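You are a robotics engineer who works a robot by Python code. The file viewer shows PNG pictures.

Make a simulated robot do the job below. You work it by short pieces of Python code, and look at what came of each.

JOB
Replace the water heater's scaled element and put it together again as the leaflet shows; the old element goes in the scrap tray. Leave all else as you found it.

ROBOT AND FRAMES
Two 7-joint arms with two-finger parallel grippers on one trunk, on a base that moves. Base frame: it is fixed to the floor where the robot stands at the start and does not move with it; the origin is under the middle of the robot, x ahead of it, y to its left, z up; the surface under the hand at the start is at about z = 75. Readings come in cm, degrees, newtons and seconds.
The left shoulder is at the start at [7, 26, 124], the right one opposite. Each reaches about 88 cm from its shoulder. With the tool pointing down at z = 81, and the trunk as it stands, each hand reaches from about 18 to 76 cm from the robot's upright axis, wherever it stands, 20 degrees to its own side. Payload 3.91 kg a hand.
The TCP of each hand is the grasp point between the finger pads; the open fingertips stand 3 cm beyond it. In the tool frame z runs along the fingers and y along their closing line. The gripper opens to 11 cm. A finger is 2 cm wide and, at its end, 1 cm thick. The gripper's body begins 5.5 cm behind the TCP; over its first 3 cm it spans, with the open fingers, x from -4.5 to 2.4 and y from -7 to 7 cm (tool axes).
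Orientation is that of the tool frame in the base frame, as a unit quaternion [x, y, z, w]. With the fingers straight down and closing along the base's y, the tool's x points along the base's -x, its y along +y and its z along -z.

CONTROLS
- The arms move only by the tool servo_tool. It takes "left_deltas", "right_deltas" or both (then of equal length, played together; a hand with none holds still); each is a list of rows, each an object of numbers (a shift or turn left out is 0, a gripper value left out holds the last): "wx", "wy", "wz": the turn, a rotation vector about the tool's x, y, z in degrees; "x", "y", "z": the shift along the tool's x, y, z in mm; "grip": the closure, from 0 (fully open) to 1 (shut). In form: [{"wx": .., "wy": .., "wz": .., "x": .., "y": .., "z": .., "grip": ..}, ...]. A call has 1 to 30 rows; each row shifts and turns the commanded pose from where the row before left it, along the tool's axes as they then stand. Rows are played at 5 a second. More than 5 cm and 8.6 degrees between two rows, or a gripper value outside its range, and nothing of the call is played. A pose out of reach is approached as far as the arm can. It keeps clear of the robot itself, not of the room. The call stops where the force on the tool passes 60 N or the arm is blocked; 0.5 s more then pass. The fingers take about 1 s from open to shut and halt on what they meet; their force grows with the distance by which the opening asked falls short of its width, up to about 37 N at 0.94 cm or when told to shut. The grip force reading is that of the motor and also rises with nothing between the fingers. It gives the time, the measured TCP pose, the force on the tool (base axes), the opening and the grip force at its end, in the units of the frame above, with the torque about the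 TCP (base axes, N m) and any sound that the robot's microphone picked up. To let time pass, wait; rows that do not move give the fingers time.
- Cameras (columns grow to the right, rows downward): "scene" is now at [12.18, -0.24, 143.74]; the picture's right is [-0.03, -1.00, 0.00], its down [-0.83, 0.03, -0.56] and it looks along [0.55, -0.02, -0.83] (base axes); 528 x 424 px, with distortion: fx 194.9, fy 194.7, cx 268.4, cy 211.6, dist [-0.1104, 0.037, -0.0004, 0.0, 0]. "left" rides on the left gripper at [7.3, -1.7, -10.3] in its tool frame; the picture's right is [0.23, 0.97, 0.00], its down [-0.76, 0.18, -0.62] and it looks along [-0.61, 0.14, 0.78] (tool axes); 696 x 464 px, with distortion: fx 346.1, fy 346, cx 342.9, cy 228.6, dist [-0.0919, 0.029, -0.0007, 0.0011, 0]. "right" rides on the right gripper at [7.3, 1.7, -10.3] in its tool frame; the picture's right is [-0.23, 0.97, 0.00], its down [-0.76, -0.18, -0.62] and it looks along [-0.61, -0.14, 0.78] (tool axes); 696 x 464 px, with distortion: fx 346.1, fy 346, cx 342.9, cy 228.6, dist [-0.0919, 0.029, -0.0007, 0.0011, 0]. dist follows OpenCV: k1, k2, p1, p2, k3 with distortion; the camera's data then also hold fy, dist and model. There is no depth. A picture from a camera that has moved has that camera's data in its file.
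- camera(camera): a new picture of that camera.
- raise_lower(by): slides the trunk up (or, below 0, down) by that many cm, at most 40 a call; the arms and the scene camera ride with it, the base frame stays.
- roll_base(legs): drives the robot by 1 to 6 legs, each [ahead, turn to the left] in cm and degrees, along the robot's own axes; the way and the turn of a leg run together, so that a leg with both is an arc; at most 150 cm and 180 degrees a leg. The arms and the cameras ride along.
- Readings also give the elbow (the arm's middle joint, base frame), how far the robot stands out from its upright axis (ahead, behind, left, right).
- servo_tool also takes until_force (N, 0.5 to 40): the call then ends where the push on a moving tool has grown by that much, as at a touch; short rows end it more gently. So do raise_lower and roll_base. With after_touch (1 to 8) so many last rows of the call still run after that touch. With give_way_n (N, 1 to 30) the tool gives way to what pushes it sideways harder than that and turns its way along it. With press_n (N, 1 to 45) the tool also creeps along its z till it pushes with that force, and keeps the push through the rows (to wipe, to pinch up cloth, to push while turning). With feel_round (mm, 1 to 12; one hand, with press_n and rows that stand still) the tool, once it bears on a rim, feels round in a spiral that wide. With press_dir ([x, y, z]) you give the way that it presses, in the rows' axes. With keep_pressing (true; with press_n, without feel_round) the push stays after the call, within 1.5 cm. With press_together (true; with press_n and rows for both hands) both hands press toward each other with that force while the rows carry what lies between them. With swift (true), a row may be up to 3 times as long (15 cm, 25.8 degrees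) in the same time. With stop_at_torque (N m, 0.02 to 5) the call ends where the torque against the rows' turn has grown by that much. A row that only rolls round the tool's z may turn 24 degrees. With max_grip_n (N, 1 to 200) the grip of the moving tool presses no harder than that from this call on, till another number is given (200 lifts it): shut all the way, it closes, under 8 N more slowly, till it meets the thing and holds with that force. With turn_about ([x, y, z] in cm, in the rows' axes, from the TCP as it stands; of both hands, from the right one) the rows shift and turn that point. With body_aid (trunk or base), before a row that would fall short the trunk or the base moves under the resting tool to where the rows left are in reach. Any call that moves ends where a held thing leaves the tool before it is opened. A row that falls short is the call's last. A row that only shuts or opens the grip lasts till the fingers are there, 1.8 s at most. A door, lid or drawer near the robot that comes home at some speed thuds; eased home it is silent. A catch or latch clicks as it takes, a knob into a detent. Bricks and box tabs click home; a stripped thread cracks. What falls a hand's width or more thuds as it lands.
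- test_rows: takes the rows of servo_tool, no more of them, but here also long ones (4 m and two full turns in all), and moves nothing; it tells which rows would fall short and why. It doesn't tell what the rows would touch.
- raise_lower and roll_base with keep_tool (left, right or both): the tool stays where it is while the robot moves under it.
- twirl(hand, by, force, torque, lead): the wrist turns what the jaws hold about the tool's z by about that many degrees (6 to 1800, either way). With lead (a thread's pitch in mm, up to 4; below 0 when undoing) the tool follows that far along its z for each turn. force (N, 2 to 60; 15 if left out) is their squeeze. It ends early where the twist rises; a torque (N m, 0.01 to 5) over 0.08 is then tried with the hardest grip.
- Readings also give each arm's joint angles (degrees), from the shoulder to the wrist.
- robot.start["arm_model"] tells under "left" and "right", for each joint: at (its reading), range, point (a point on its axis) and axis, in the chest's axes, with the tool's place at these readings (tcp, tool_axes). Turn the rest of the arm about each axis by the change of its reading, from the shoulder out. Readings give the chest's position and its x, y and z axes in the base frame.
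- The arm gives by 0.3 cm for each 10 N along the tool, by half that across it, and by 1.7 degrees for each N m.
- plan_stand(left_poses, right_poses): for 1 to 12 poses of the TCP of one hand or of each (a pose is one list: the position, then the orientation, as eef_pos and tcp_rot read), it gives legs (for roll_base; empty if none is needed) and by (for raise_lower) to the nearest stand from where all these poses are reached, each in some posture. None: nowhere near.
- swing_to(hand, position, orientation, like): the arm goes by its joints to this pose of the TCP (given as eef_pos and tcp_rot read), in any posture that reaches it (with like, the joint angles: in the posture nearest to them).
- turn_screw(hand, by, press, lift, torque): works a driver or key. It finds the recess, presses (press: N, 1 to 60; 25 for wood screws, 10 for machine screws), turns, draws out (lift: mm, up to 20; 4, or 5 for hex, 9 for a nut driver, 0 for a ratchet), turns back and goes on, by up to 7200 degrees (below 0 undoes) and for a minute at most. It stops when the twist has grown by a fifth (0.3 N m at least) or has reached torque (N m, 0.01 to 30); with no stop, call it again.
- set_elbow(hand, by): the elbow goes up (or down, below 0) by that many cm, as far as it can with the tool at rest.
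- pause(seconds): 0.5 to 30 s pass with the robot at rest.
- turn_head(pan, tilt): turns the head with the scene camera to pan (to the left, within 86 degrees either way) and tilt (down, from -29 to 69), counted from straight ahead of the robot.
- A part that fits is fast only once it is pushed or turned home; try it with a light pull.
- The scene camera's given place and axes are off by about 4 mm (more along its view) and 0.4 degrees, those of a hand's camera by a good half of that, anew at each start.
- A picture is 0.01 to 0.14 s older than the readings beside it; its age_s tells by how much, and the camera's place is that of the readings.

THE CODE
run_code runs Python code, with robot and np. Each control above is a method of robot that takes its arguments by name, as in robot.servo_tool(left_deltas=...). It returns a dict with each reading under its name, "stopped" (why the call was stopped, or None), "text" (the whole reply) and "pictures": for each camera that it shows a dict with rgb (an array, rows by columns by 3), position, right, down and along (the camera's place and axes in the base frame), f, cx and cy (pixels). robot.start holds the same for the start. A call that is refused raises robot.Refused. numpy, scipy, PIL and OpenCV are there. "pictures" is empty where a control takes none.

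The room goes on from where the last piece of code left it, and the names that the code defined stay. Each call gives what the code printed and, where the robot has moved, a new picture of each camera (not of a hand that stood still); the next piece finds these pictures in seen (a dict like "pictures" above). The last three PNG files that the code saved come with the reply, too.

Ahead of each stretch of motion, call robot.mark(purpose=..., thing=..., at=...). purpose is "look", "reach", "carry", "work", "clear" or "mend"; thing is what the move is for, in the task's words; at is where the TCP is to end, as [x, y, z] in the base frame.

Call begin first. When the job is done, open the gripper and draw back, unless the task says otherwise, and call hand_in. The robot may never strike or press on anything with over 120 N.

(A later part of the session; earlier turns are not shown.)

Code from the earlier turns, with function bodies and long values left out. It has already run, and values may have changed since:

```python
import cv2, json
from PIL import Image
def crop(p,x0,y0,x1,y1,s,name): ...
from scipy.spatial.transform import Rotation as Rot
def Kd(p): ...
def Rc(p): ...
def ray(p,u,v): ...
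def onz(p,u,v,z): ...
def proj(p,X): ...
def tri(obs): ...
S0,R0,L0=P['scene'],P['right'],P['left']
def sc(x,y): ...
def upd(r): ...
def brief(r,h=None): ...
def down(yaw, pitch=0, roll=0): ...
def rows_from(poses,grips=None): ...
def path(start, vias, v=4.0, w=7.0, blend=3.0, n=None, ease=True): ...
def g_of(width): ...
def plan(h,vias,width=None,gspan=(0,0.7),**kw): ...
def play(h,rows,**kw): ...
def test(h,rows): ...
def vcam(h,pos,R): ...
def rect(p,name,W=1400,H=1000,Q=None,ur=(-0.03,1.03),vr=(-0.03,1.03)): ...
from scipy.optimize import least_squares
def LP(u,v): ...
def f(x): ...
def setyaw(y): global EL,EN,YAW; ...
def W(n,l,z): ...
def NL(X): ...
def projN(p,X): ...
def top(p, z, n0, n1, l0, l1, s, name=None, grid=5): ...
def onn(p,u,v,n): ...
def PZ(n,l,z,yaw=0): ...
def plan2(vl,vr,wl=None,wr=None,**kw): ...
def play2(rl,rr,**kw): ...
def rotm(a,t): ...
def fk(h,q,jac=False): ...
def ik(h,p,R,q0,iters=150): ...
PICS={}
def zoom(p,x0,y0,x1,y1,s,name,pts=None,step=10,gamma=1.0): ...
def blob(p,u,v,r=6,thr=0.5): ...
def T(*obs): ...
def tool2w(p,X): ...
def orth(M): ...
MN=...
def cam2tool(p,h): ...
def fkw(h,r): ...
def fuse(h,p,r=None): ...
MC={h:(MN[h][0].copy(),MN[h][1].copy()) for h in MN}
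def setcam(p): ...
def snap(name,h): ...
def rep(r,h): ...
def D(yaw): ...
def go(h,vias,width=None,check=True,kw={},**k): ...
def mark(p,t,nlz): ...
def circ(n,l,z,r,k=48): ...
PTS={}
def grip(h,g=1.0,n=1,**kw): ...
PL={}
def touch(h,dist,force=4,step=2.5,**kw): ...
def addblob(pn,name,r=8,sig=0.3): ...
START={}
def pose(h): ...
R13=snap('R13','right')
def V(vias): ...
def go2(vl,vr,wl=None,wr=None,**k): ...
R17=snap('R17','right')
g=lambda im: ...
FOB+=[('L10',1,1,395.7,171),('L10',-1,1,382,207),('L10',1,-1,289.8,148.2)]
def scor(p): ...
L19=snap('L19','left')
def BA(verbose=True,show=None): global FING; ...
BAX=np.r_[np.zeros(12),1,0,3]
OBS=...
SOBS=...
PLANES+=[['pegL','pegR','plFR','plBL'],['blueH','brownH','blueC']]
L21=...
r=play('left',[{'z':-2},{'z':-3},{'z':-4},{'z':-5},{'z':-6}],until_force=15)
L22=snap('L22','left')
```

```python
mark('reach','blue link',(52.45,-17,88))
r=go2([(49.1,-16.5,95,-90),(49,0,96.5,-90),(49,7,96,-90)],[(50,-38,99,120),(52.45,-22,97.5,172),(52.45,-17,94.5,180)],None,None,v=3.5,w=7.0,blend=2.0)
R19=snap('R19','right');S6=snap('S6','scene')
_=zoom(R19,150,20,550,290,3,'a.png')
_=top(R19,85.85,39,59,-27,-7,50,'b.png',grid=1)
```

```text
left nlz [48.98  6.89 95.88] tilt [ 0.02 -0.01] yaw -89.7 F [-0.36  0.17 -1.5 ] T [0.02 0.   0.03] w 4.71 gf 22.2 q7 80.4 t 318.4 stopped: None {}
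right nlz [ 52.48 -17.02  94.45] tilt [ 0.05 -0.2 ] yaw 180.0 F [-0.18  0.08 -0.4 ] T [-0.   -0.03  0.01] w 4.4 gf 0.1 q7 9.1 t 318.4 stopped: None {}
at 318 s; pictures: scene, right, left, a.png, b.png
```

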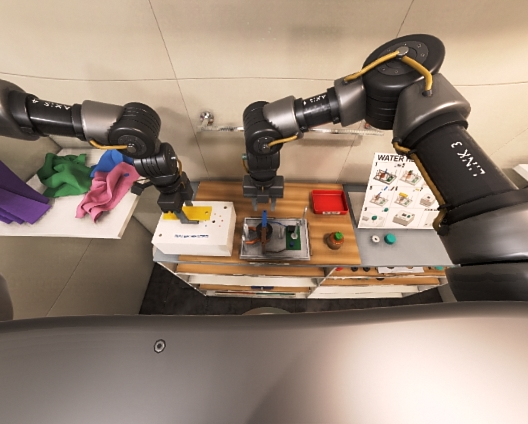

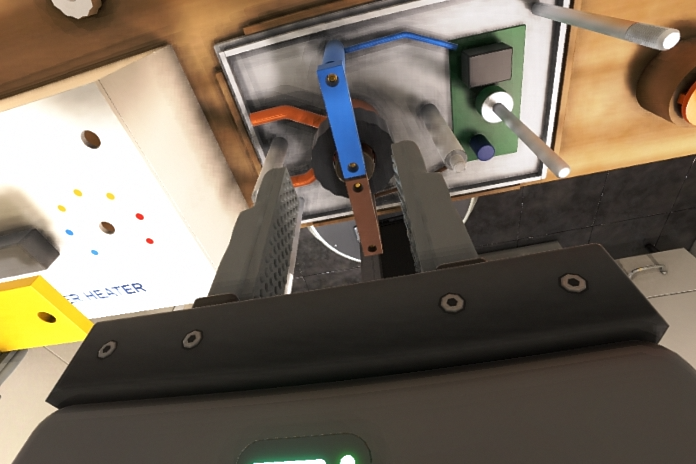

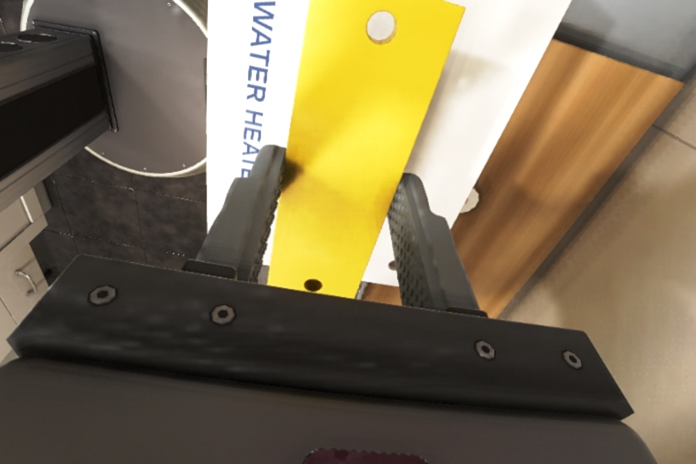

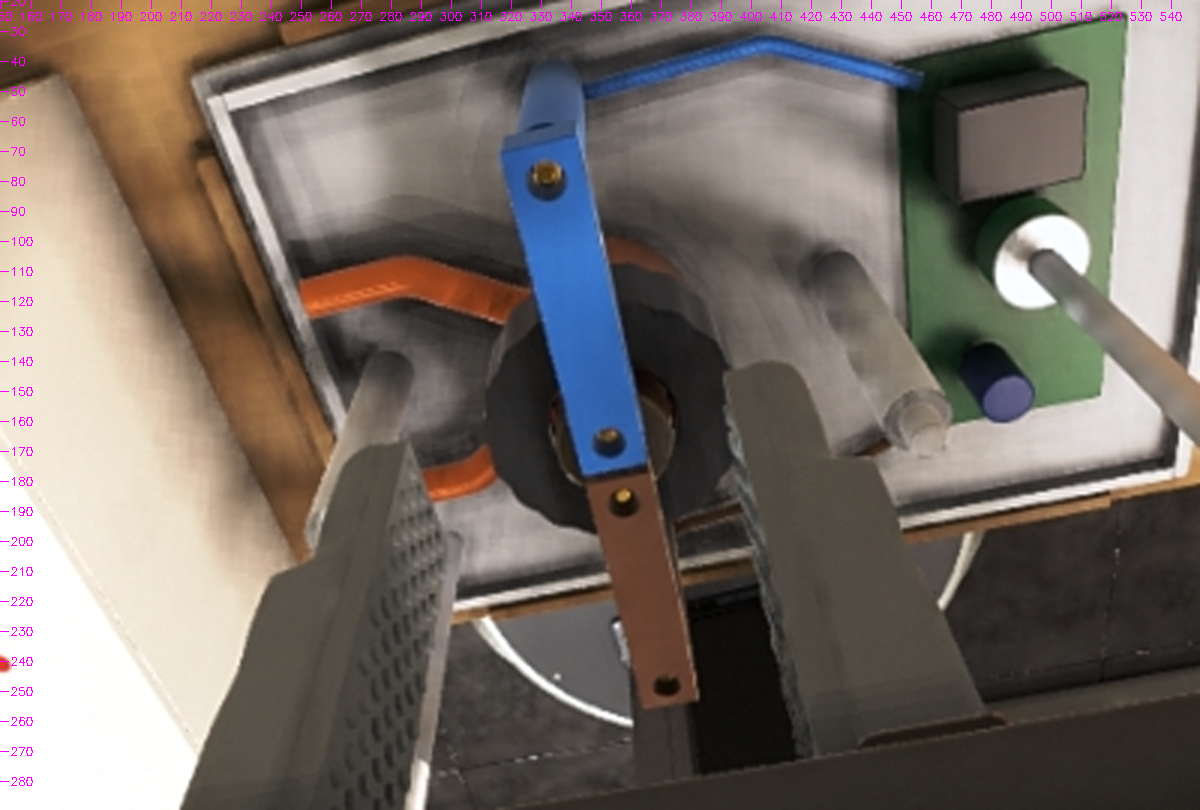

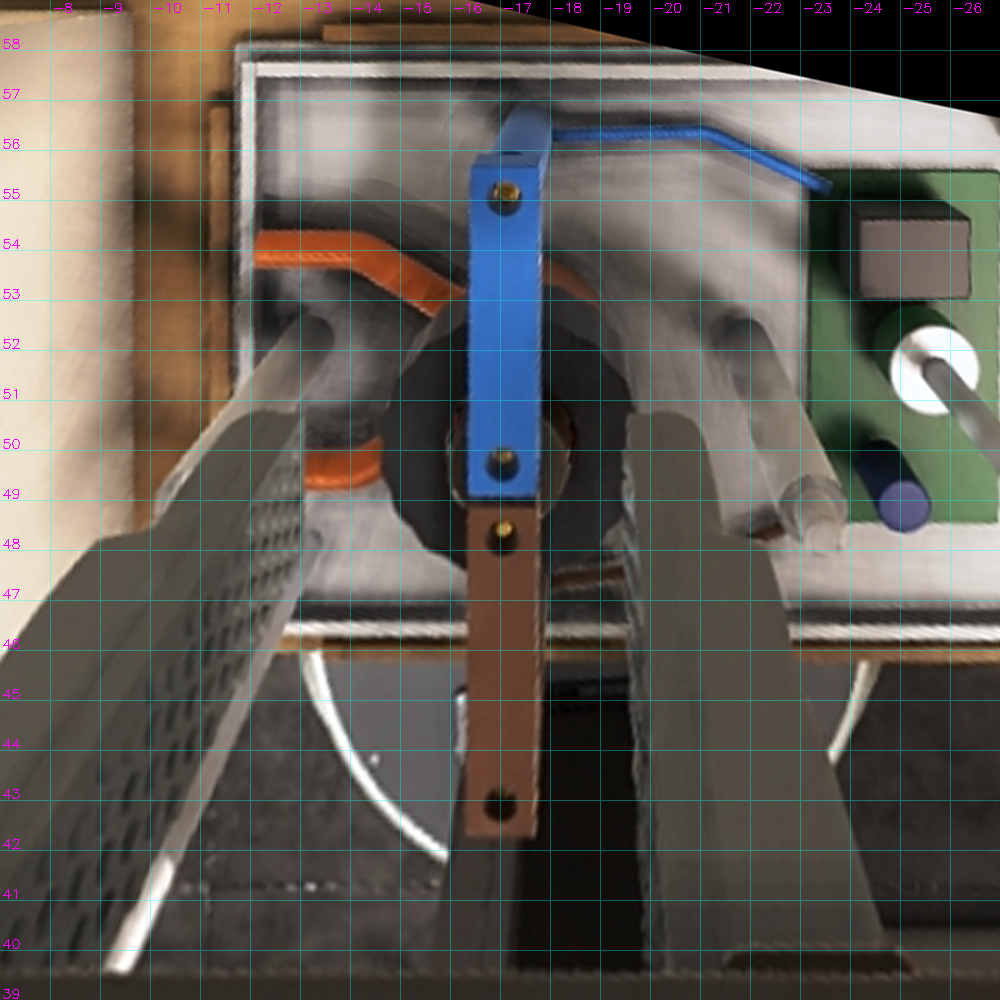

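```python
OBS+=[('R19','blueH',332,79.3,0.5),('R19','brownH',372,248,0.5),('R19','blueC',317,71,0.6),('R19','cap',486.3,152.5,0.5),('R19','pcbFR',517.3,151.5,0.6),('R19','studR',671.5,39.5,0.7),('R19','shaft',564,172,0.7),
 ('R19','blueH2',352.7,167,0.5),('R19','brownH2',357.8,187,0.5),
 ('L21','brownH',197.7,146.3,0.5),('L21','blueH',463.3,200.3,0.5),('L21','blueC',481.7,191.2,0.6),('L22','brownH',210.3,128,0.5),('L22','blueH',450.7,179,0.5),('L22','blueC',467.3,171,0.6),('L21','pegL',380,25.2,0.6),('L21','pegR',312.7,284.5,0.7)]
PLANES[-1]+=['blueH2','brownH2']
BA(show=['blueH','blueH2','brownH2','brownH','blueC','pegL','pegR','studR','shaft','pcbFR','R19','L21','L22'])
def zof(p,u,v,n,l):
    o,r=ray(p,u,v);q=W(n,l,0);t=((q-o)[:2]@r[:2])/(r[:2]@r[:2]);X=o+t*r;return NL(X)
c=PTS['blueC'];print('blue bottom',zof(L21,474.5,178.5,c[0],c[1]),zof(R19,319.5,65,c[0],c[1]))
c=NL(onz(L21,183,129,PTS['blueC'][2]));print(c,'brown bottom',zof(L21,194,119,c[0],c[1]))
_=zoom(R19,290,50,420,270,6,'a.png',gamma=0.6)
```

```text
rms 0.43 outliers [(('R0', 'studR'), np.float64(2.6))]
mount [ 0.04  0.07  0.05  0.05 -0.12  0.11  0.24  0.1   0.19 -0.15 -0.2  -0.  ] finger [0.96 0.08 2.96]
blueH [ 55.04 -17.06  85.75] sdz 0.10
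blueH2 [ 49.7  -17.01  85.75] sdz 0.10
brownH2 [ 48.22 -17.03  85.75] sdz 0.10
brownH [ 42.84 -17.    85.75] sdz 0.10
blueC [ 55.67 -16.4   85.75] sdz 0.10
pegL [ 48.96 -10.83  86.85] sdz 0.13
pegR [ 48.93 -23.2   86.85] sdz 0.13
studR [ 54.68 -31.25  89.71] sdz 0.10
shaft [ 48.84 -28.04  89.25] sdz 0.10
pcbFR [ 43.95 -30.34  78.06] sdz 0.16
R19 tp [ 52.5  -16.99  94.45] corr [ 0.01  0.03 -0.  ]
L21 tp [ 49.02 -17.05  89.09] corr [-0.02  0.02  0.05]
L22 tp [ 49.11 -16.98  91.12] corr [-0.05 -0.01 -0.02]
blue bottom [ 55.67 -16.39  84.59] [ 55.63 -16.46  84.42]
[ 42.24 -16.34  85.75] brown bottom [ 42.29 -16.37  84.55]
at 318 s; pictures: a.png
```

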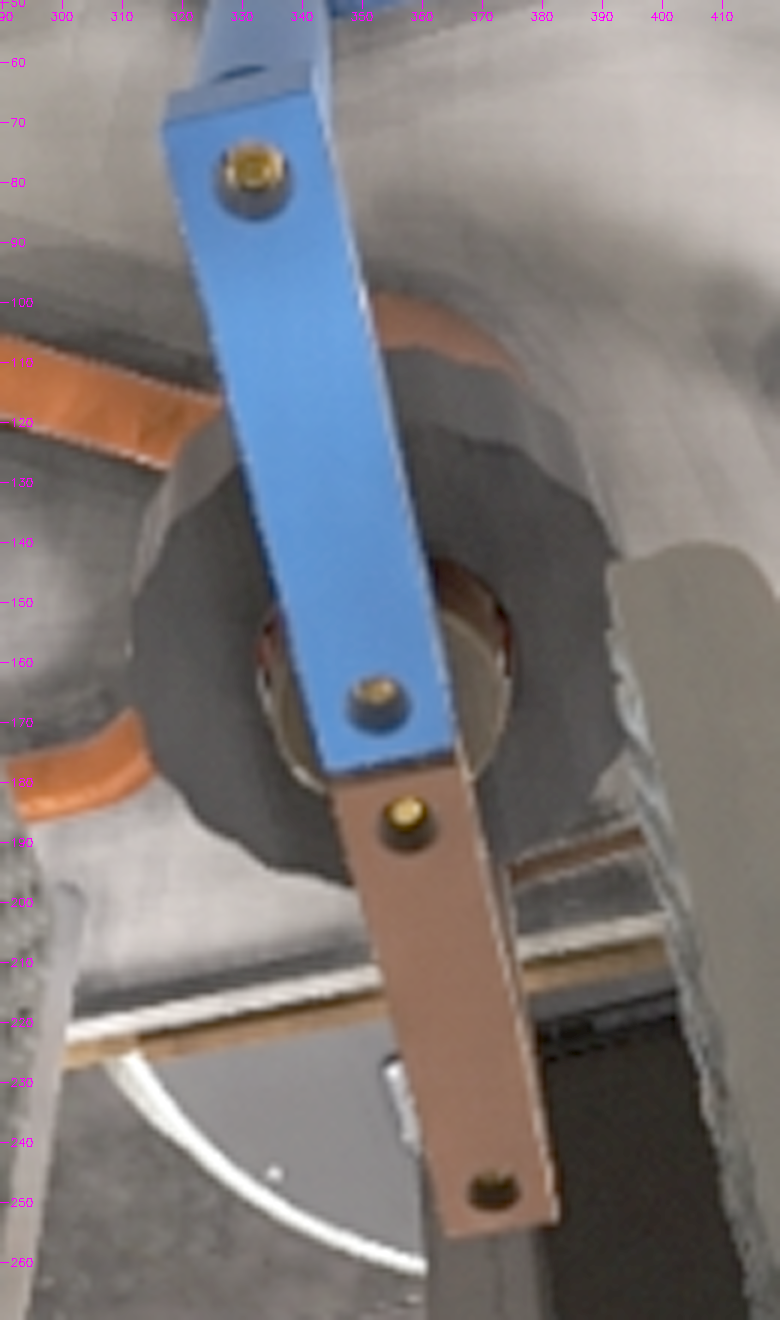

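```python
_=top(R17,77.1,38,76,-56,-30,26,'a.png',grid=2)
_=zoom(R17,315,70,410,165,10,'b.png',step=5)
print('pinA',T((R13,108.8,165.3),(R0,388.7,78.3),(R17,371.5,141.5)),'pinB',T((R13,131,181),(R0,398,92.3),(R17,353,144.5)))
```

```text
pinA (array([ 46.6 , -42.94,  84.63]), [0.04, 0.08, 0.06]) pinB (array([ 48.08, -42.98,  84.59]), [0.04, 0.06, 0.06])
at 318 s; pictures: a.png, b.png
```

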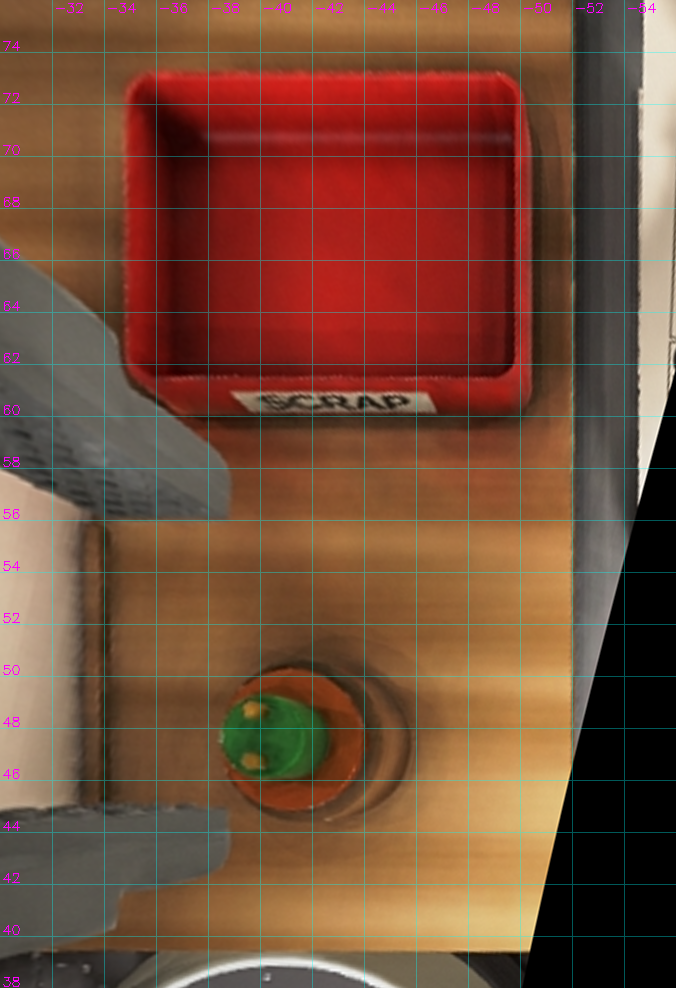

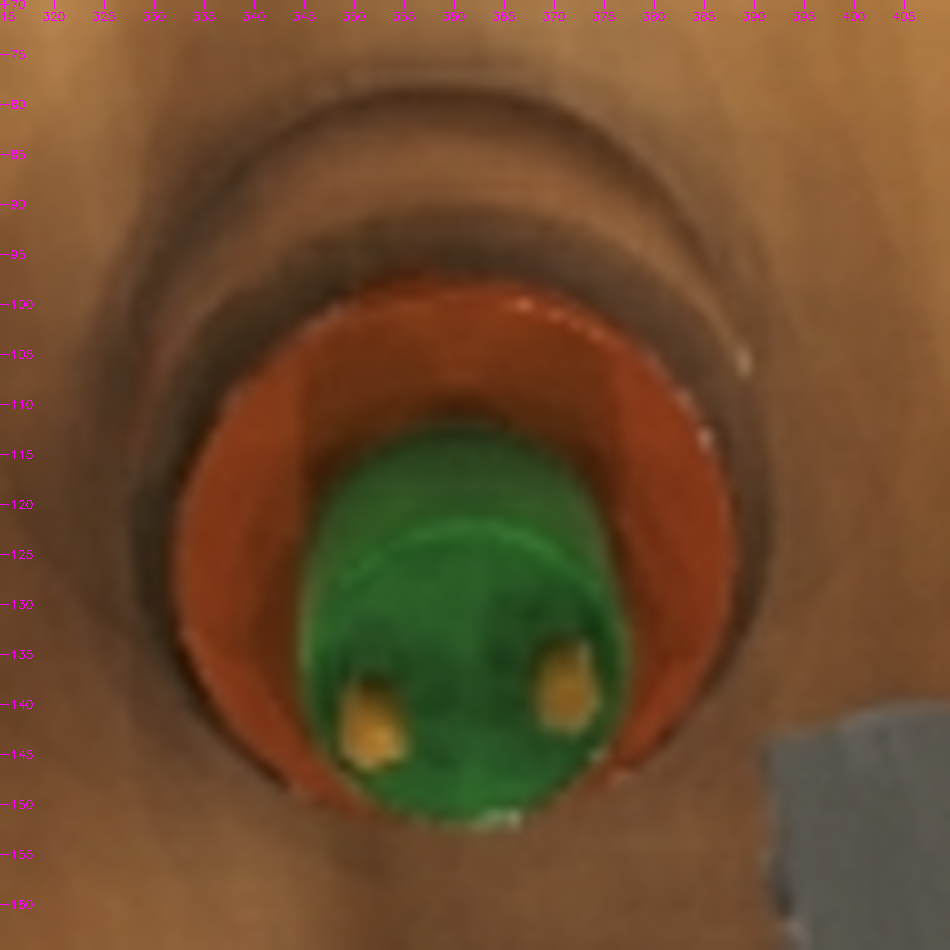

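```python
BLUE=np.array([52.37,-17.03]);BROWN=np.array([45.53,-17.02])
START['right']=R19
r=go('right',[(*BLUE,87.7,180)],width=2.8,v=2.0,gspan=(0,0.6),kw=dict(until_force=4))
R20=snap('R20','right')
if not r['stopped']:
    r=grip('right',1.0,2,max_grip_n=30);R21=snap('R21','right')
    _=zoom(R21,220,40,460,290,4,'a.png',gamma=0.7)
```

```text
right nlz [ 52.53 -17.07  87.76] tilt [-0.05  0.27] yaw 180.0 F [ 0.2  -0.53  0.5 ] T [-0.01  0.    0.02] w 2.78 gf 0.2 q7 6.2 t 321.5 stopped: None {}
right nlz [ 52.59 -16.9   87.81] tilt [-0.08  0.32] yaw 180.0 F [-0.54  0.03  3.1 ] T [ 0.02  0.   -0.01] w 1.31 gf 28.1 q7 6.1 t 322.8 stopped: None {'left_mean force': [-0.18, -0.09, -0.59], 'right_mean force': [0.01, -0.22, 1.31], 'heard': 'pop'}
at 323 s; pictures: scene, right, a.png
```

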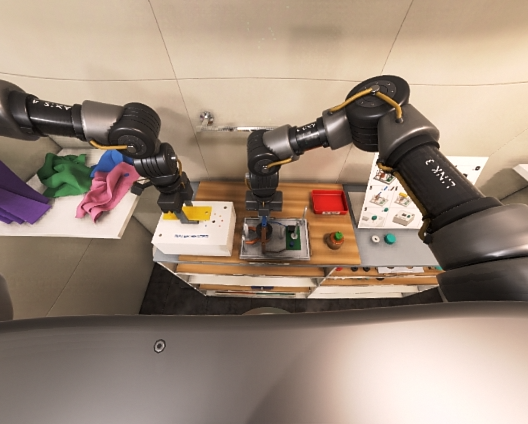

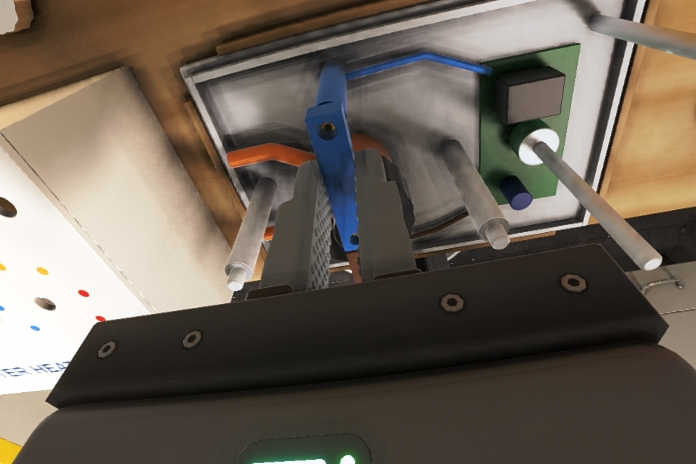

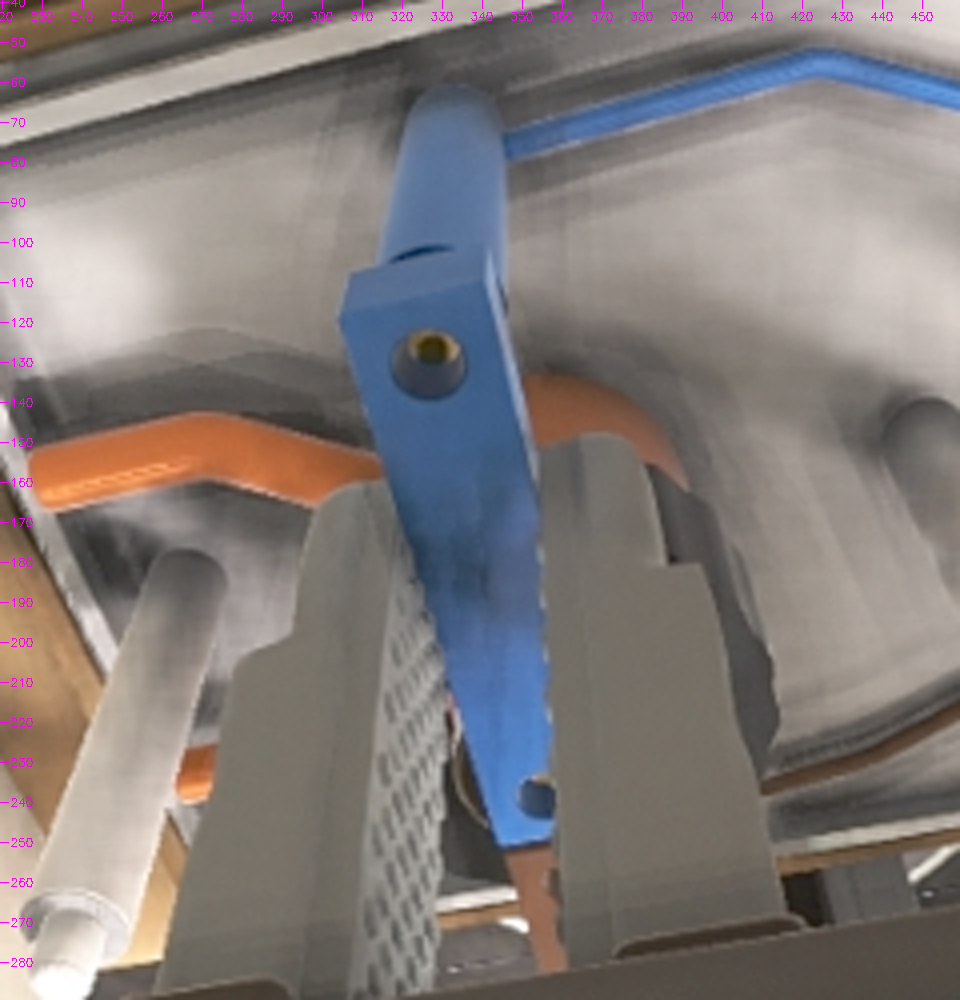

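```python
mark('carry','blue link',(55.1,-47.5,80.3))
r=play('right',[{'z':-2},{'z':-3},{'z':-4},{'z':-5},{'z':-6}],until_force=15);rep(r,'right')
R22=snap('R22','right');_=zoom(R22,220,40,460,290,4,'a.png',gamma=0.7)
```

```text
right nlz [ 52.41 -16.96  89.56] tilt [-0.14  0.3 ] yaw 179.9 F [-0.48 -0.33 -0.4 ] T [-0.01 -0.02 -0.01] w 1.31 gf 28.0 q7 7.1 t 324.4 stopped: None {}
at 324 s; pictures: scene, right, a.png
```

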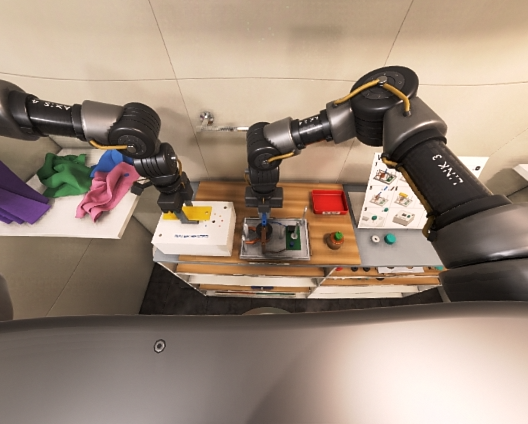

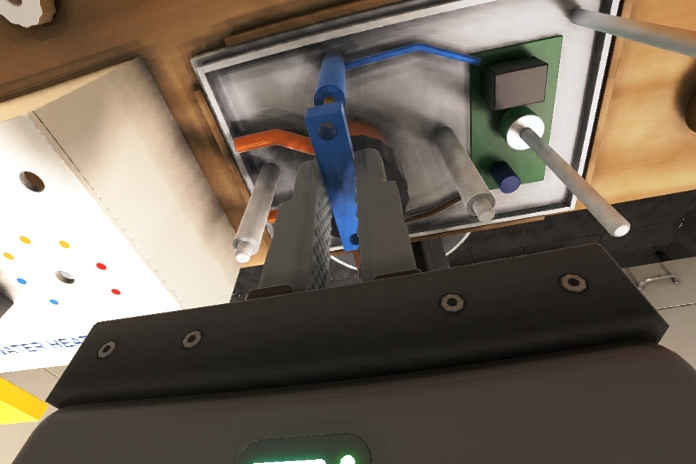

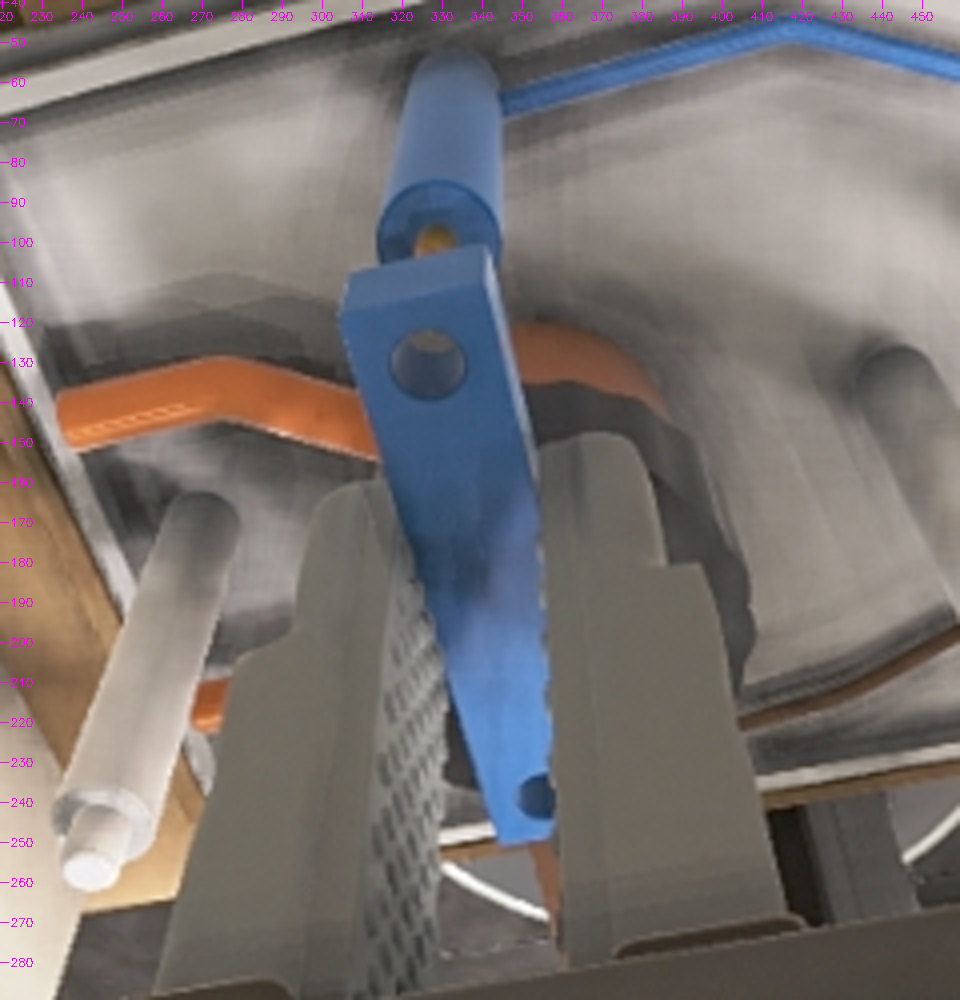

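```python
r=go('right',[(52.5,-17,95.2,180),(55.1,-46,95.2,180),(55.1,-47,86,180),(55.1,-47,81.5,180)],v=4.0,blend=2.0)
R23=snap('R23','right')
r=touch('right',2.0,force=3.5)
R24=snap('R24','right');PL['blue']=NL(R24['tp'])
```

```text
right nlz [ 55.05 -47.12  81.64] tilt [ 0.1  -0.18] yaw -180.0 F [ 0.42 -0.52 -0.9 ] T [-0.01 -0.03 -0.02] w 1.31 gf 27.6 q7 -27.2 t 328.1 stopped: None {}
right nlz [ 55.03 -47.07  80.08] tilt [ 0.08 -0.16] yaw 180.0 F [-0.57 -0.29  0.8 ] T [-0.01  0.   -0.03] w 1.31 gf 28.0 q7 -28.3 t 330.4 stopped: stopped in row 8 (right hand): the force on the tool changed by as much as was asked; the commanded pose now lies on the row's line, as far along as the tool got {'stopped in row 8 (right hand)': "the force on the tool changed by as much as was asked; the commanded pose now lies on the row's line, as far along as the tool got"}
at 330 s; pictures: scene, right
```

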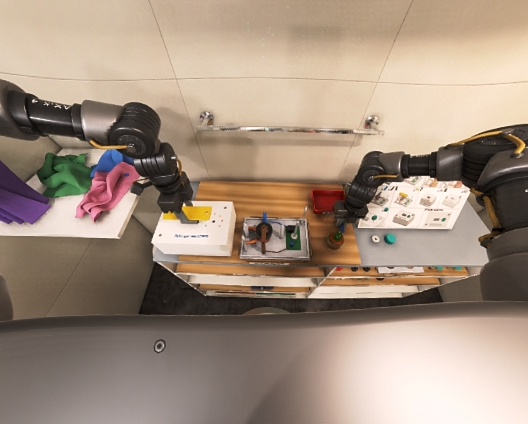

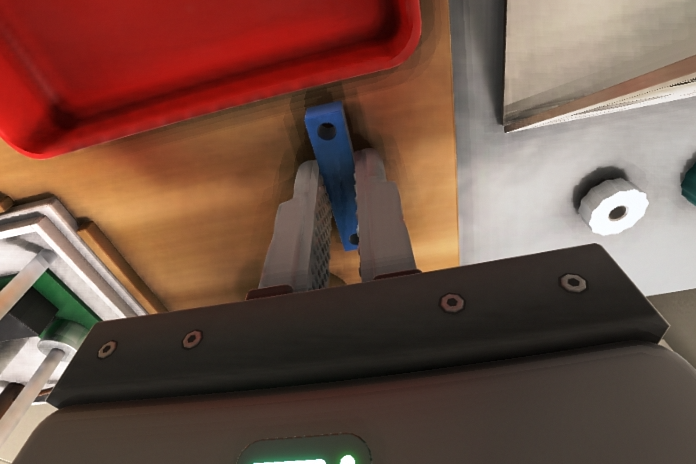

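```python
mark('clear','blue link',(55.1,-47,90))
r=play('right',[{'grip':g_of(2.8)}]);R25=snap('R25','right')
mark('reach','brown link',(*BROWN,87.7))
r=go('right',[(55.05,-47,86,180),(54,-45,95.5,180),(45.53,-17.02,95.5,180),(*BROWN,91.5,180)],v=4.0,blend=2.0)
R26=snap('R26','right');_=zoom(R26,200,0,480,290,4,'a.png',gamma=0.7)
```

```text
right nlz [ 45.65 -17.    91.34] tilt [-0.03  0.01] yaw -180.0 F [-0.96 -0.66  0.  ] T [-0.02 -0.02  0.  ] w 2.79 gf 0.1 q7 20.8 t 334.5 stopped: None {}
at 334 s; pictures: scene, right, a.png
```

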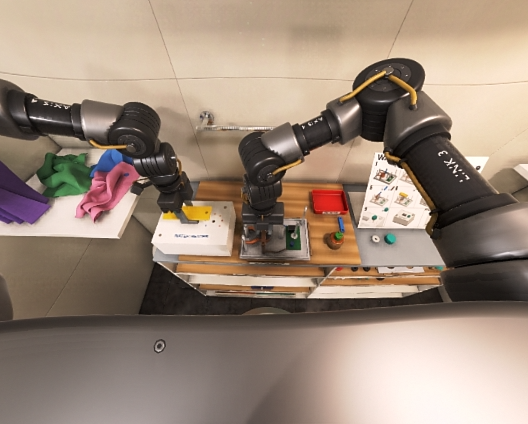

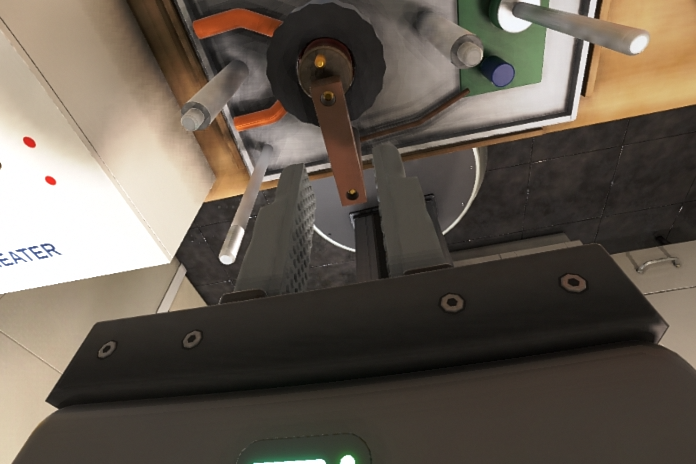

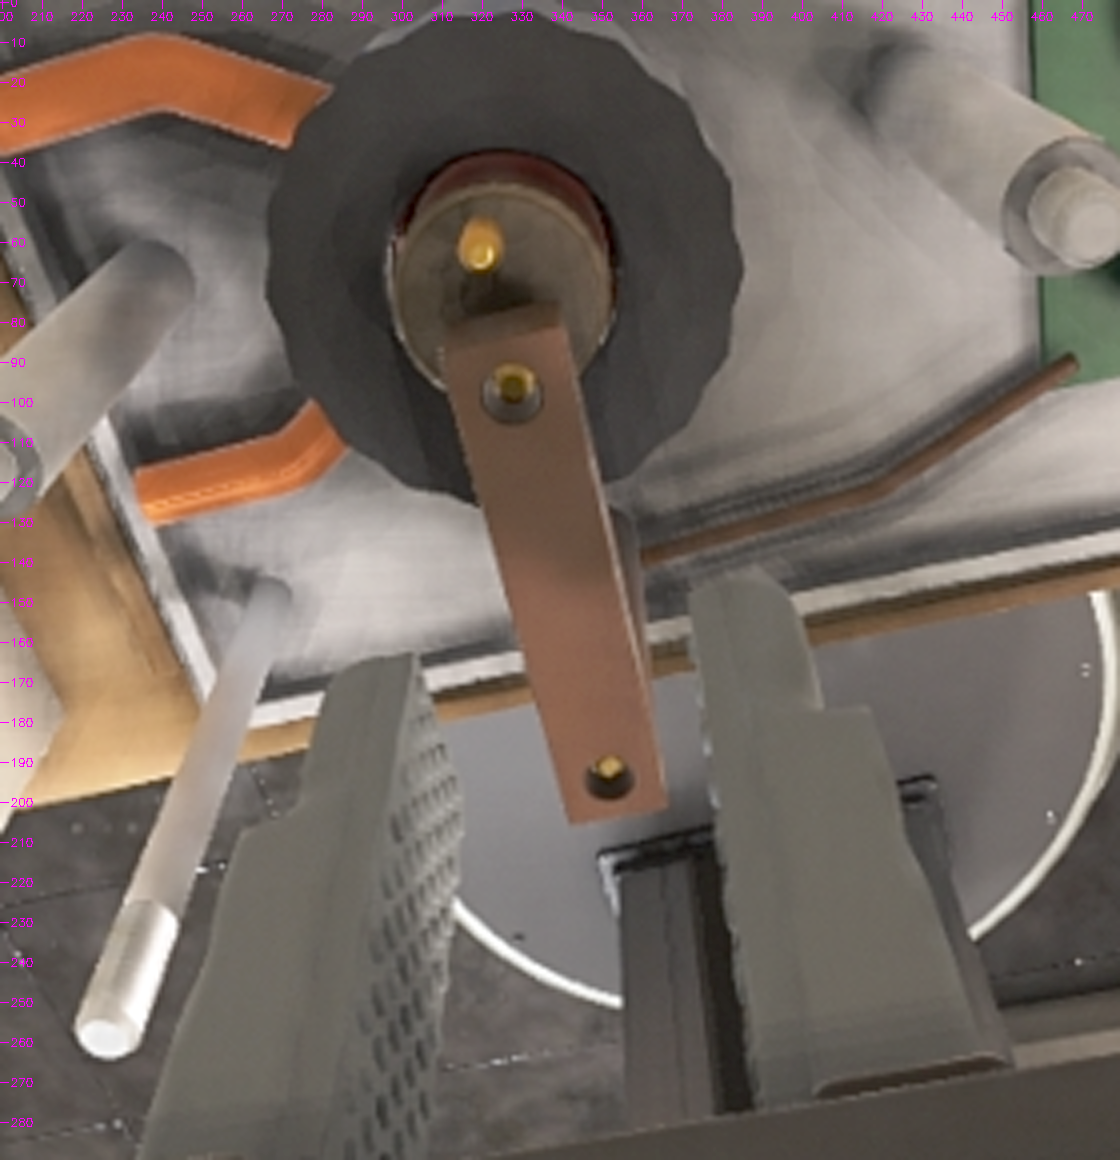

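```python
def tiles(items,name,r=16,s=8,gamma=0.8,cols=5):
    ims=[]
    for pn,lab,u,v in items:
        p=PICS[pn];u0,v0=int(round(u)),int(round(v))
        pad=cv2.copyMakeBorder(p['rgb'],60,60,60,60,cv2.BORDER_CONSTANT)
        im=cv2.resize(pad[v0-r+60:v0+r+61,u0-r+60:u0+r+61],None,fx=s,fy=s,interpolation=cv2.INTER_CUBIC);im=(255*(im/255.)**gamma).astype(np.uint8)
        c=(int(round((u-u0+r+0.5)*s-0.5)),int(round((v-v0+r+0.5)*s-0.5)))
        cv2.drawMarker(im,c,(255,0,255),cv2.MARKER_CROSS,12,1)
        for k in (5,10): cv2.circle(im,c,k*s,(0,255,255),1)
        cv2.putText(im,'%s %s %.1f,%.1f'%(pn,lab,u,v),(3,12),0,0.42,(255,0,255),1);ims.append(im)
    while len(ims)%cols: ims.append(np.zeros_like(ims[0]))
    Image.fromarray(np.vstack([np.hstack(ims[i:i+cols]) for i in range(0,len(ims),cols)])).save(name)
new=[('R26','pegR',471,54),('R26','pegL',192,120),('R26','studL',226.5,258.5),('R26','shaft',638,43),('R26','cap',503,75),
 ('R21','pegL',235,286),('R21','pegR',501,242),('R21','shaft',652.5,264),('R21','cap',520,200),('R19','pegR',459.5,166.5),
 ('R22','pegL',241.5,257.5),('R22','pegR',487,215),('R22','shaft',622,229),('R22','cap',509,183),('R26','elpin',319.7,63)]
tiles(new,'a.png')
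```

```text
at 334 s; pictures: a.png
```

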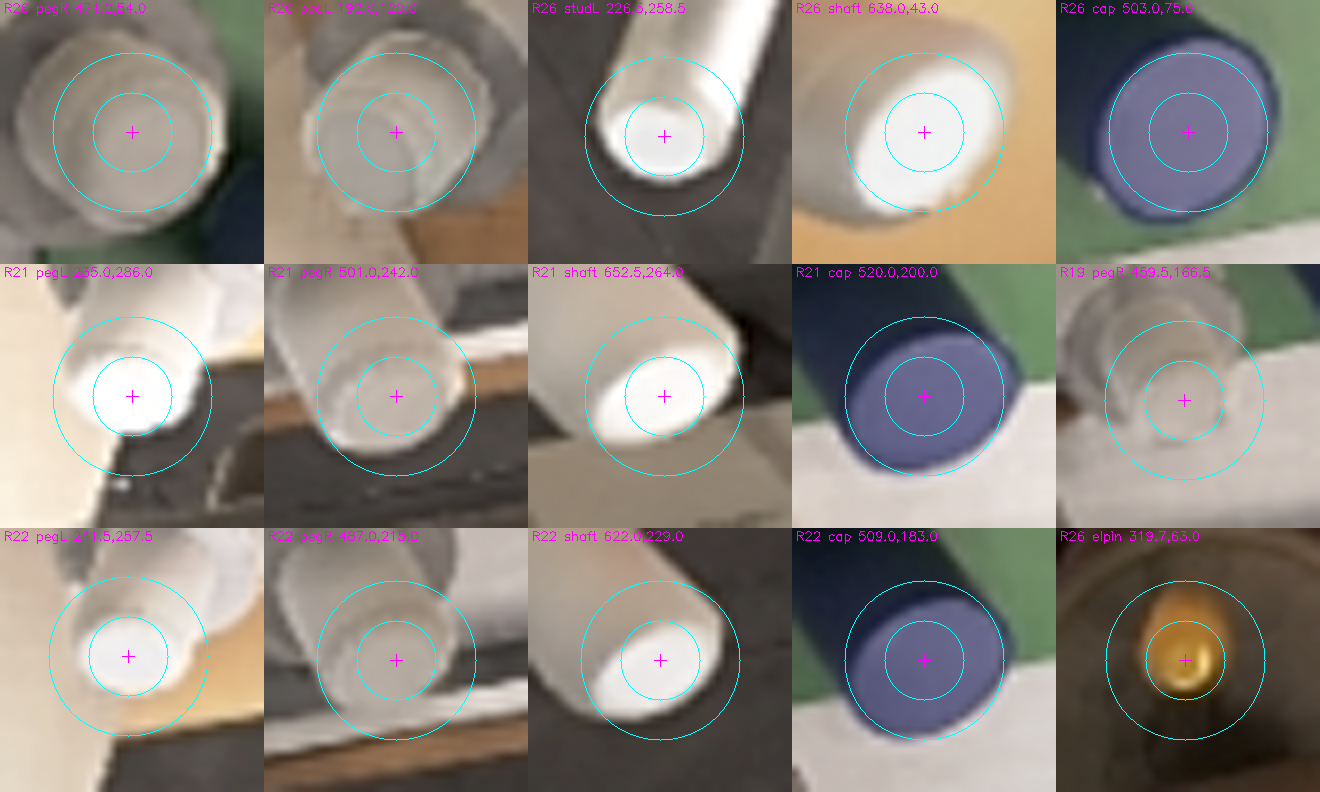

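```python
OBS+=[('R26','pegRt',472.7,56.3,0.7),('R26','pegLt',189,122.5,0.7),('R26','studL',226.5,258.8,0.5),('R26','shaft',638.2,44,0.6),('R26','cap',502.8,74.8,0.4),
 ('R21','pegLt',235,286.3,0.6),('R21','pegRt',500.7,243,0.7),('R21','shaft',652.3,263.8,0.5),('R21','cap',520.7,200.8,0.4),('R19','pegRt',459.5,166.5,0.7),
 ('R22','pegLt',241.7,257.7,0.5),('R22','pegRt',486.5,216,0.7),('R22','shaft',621.5,230.3,0.5),('R22','cap',509.2,184,0.4),
 ('R26','brownH',351.8,194,0.5),('R26','brownH2',327.5,98,0.5),('R21','blueH',326.8,130.5,0.5),('L19','pegLt',390,29.5,0.8),('L21','pegLt',380,25,0.8)]
PLANES.append(['pegLt','pegRt'])
BA(show=['blueH','blueH2','brownH2','brownH','pegLt','pegRt','studL','shaft','cap','R21','R22','R26'])
START['right']=R26
r=go('right',[(*BROWN,87.72,180)],v=1.6,kw=dict(until_force=4))
R27=snap('R27','right')
if not r['stopped']:
    r=grip('right',1.0,2,max_grip_n=30);R28=snap('R28','right')
    mark('carry','brown link',(55.1,-41.5,80.1))
    r=play('right',[{'z':-2},{'z':-3},{'z':-4},{'z':-5},{'z':-6}],until_force=15);rep(r,'right')
    R29=snap('R29','right');_=zoom(R28,220,40,460,290,4,'a.png',gamma=0.7);_=zoom(R29,220,40,460,290,4,'b.png',gamma=0.7)
```

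```text
rms 0.44 outliers [(('R0', 'studR'), np.float64(2.6))]
mount [ 0.04  0.06  0.04  0.02 -0.11  0.11  0.24  0.09  0.18 -0.16 -0.14 -0.01] finger [0.96 0.08 2.96]
blueH [ 55.04 -17.02  85.75] sdz 0.09
blueH2 [ 49.7  -16.98  85.76] sdz 0.09
brownH2 [ 48.21 -16.99  85.76] sdz 0.09
brownH [ 42.86 -16.96  85.76] sdz 0.09
pegLt [ 48.97 -10.81  86.88] sdz 0.09
pegRt [ 48.91 -23.18  86.88] sdz 0.09
studL [ 43.2  -10.81  89.73] sdz 0.09
shaft [ 48.83 -28.03  89.25] sdz 0.09
cap [ 45.6  -26.95  80.12] sdz 0.11
R21 tp [ 52.56 -17.    87.75] corr [-0.03 -0.09 -0.06]
R22 tp [ 52.45 -17.03  89.61] corr [ 0.04 -0.07  0.05]
R26 tp [ 45.64 -17.07  91.36] corr [-0.01 -0.06  0.02]
right nlz [ 45.57 -17.05  87.8 ] tilt [-0.05  0.05] yaw -180.0 F [-0.01  0.22  0.3 ] T [-0.    0.02  0.  ] w 2.79 gf 0.1 q7 18.7 t 336.6 stopped: None {}
right nlz [ 45.57 -17.01  87.78] tilt [0.04 0.04] yaw -180.0 F [ 0.32 -0.26 -0.3 ] T [ 0.02 -0.04  0.03] w 1.31 gf 24.9 q7 18.8 t 337.9 stopped: None {'left_mean force': [0.03, -0.11, -0.64], 'right_mean force': [0.07, 0.5, 0.32], 'heard': 'pop'}
right nlz [ 45.31 -17.18  89.72] tilt [-0.02 -0.01] yaw -179.9 F [-0.76  0.02  0.1 ] T [ 0.01 -0.    0.01] w 1.31 gf 24.5 q7 20.4 t 339.4 stopped: None {}
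at 339 s; pictures: scene, right, a.png, b.png
```

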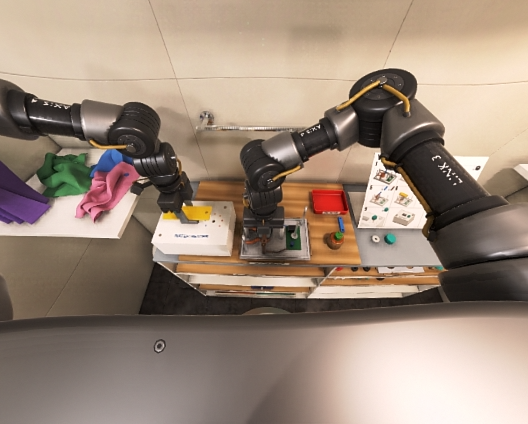

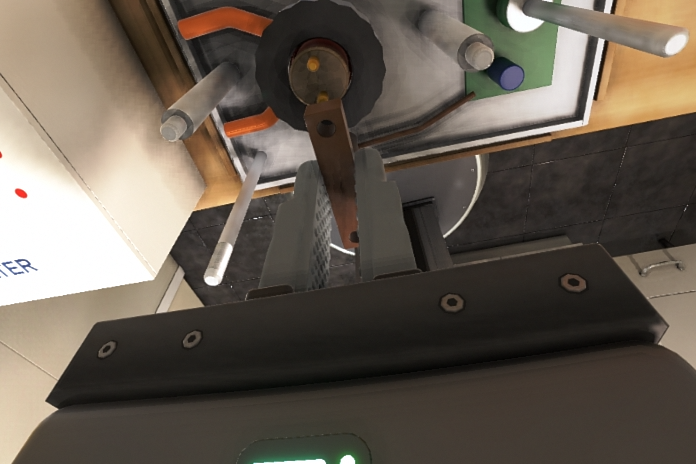

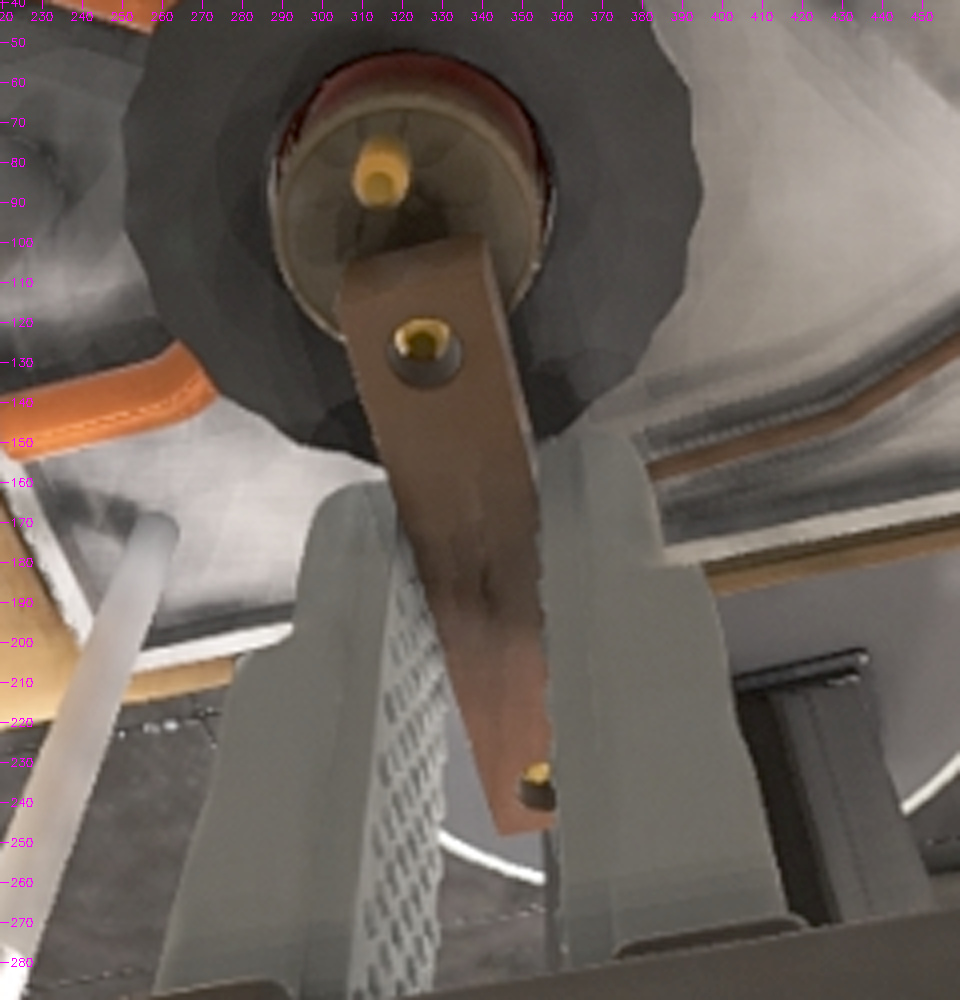

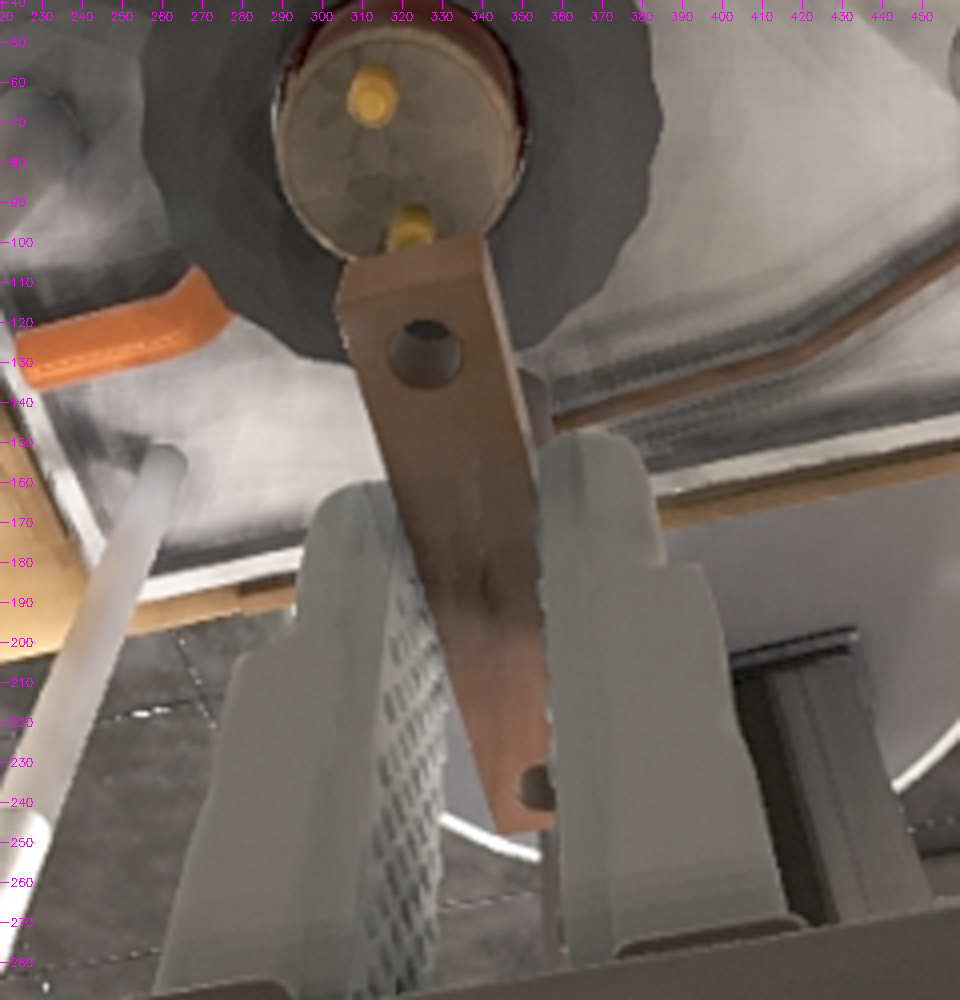

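```python
r=go('right',[(45.5,-17,95.2,180),(55.1,-40.5,95.2,180),(55.1,-41.5,86,180),(55.1,-41.5,81.3,180)],v=4.0,blend=2.0)
r=touch('right',1.8,force=3.5)
R30=snap('R30','right');PL['brown']=NL(R30['tp'])
def toolplane(p,x,y0,y1,z0,z1,s,name):
    y,z=np.meshgrid(y0+np.arange(int((y1-y0)*s))/s,z0+np.arange(int((z1-z0)*s))/s)
    X=np.stack([np.full_like(y,x),y,z],-1);Xw=p['tR'].apply(X.reshape(-1,3)).reshape(X.shape)+p['tp']
    mx,my=projN(p,Xw);im=cv2.remap(p['rgb'],mx.astype(np.float32),my.astype(np.float32),cv2.INTER_CUBIC);im=(255*(im/255.)**0.7).astype(np.uint8)
    for a in np.arange(np.ceil(y0),y1): cv2.line(im,(int((a-y0)*s),0),(int((a-y0)*s),im.shape[0]),(0,255,255),1);cv2.putText(im,'%g'%a,(int((a-y0)*s)+2,12),0,0.45,(255,0,255),1)
    for a in np.arange(np.ceil(z0),z1): cv2.line(im,(0,int((a-z0)*s)),(im.shape[1],int((a-z0)*s)),(0,255,255),1);cv2.putText(im,'%g'%a,(2,int((a-z0)*s)-2),0,0.45,(255,0,255),1)
    Image.fromarray(im).save(name)
toolplane(R19,1.0,-6,6,-5,4,90,'a.png')
_=zoom(S6,235,160,295,225,14,'b.png',step=5)
```

```text
right nlz [ 55.2  -41.56  81.56] tilt [0.01 0.03] yaw -180.0 F [ 0.11 -0.71 -0.5 ] T [-0.02 -0.02  0.  ] w 1.31 gf 25.2 q7 -19.6 t 342.7 stopped: None {}
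right nlz [ 55.24 -41.48  80.09] tilt [0.05 0.  ] yaw -180.0 F [0.45 0.02 1.  ] T [-0.01  0.03 -0.04] w 1.31 gf 25.2 q7 -21.5 t 344.7 stopped: stopped in row 8 (right hand): the force on the tool changed by as much as was asked; the commanded pose now lies on the row's line, as far along as the tool got {'stopped in row 8 (right hand)': "the force on the tool changed by as much as was asked; the commanded pose now lies on the row's line, as far along as the tool got"}
at 345 s; pictures: scene, right, a.png, b.png
```

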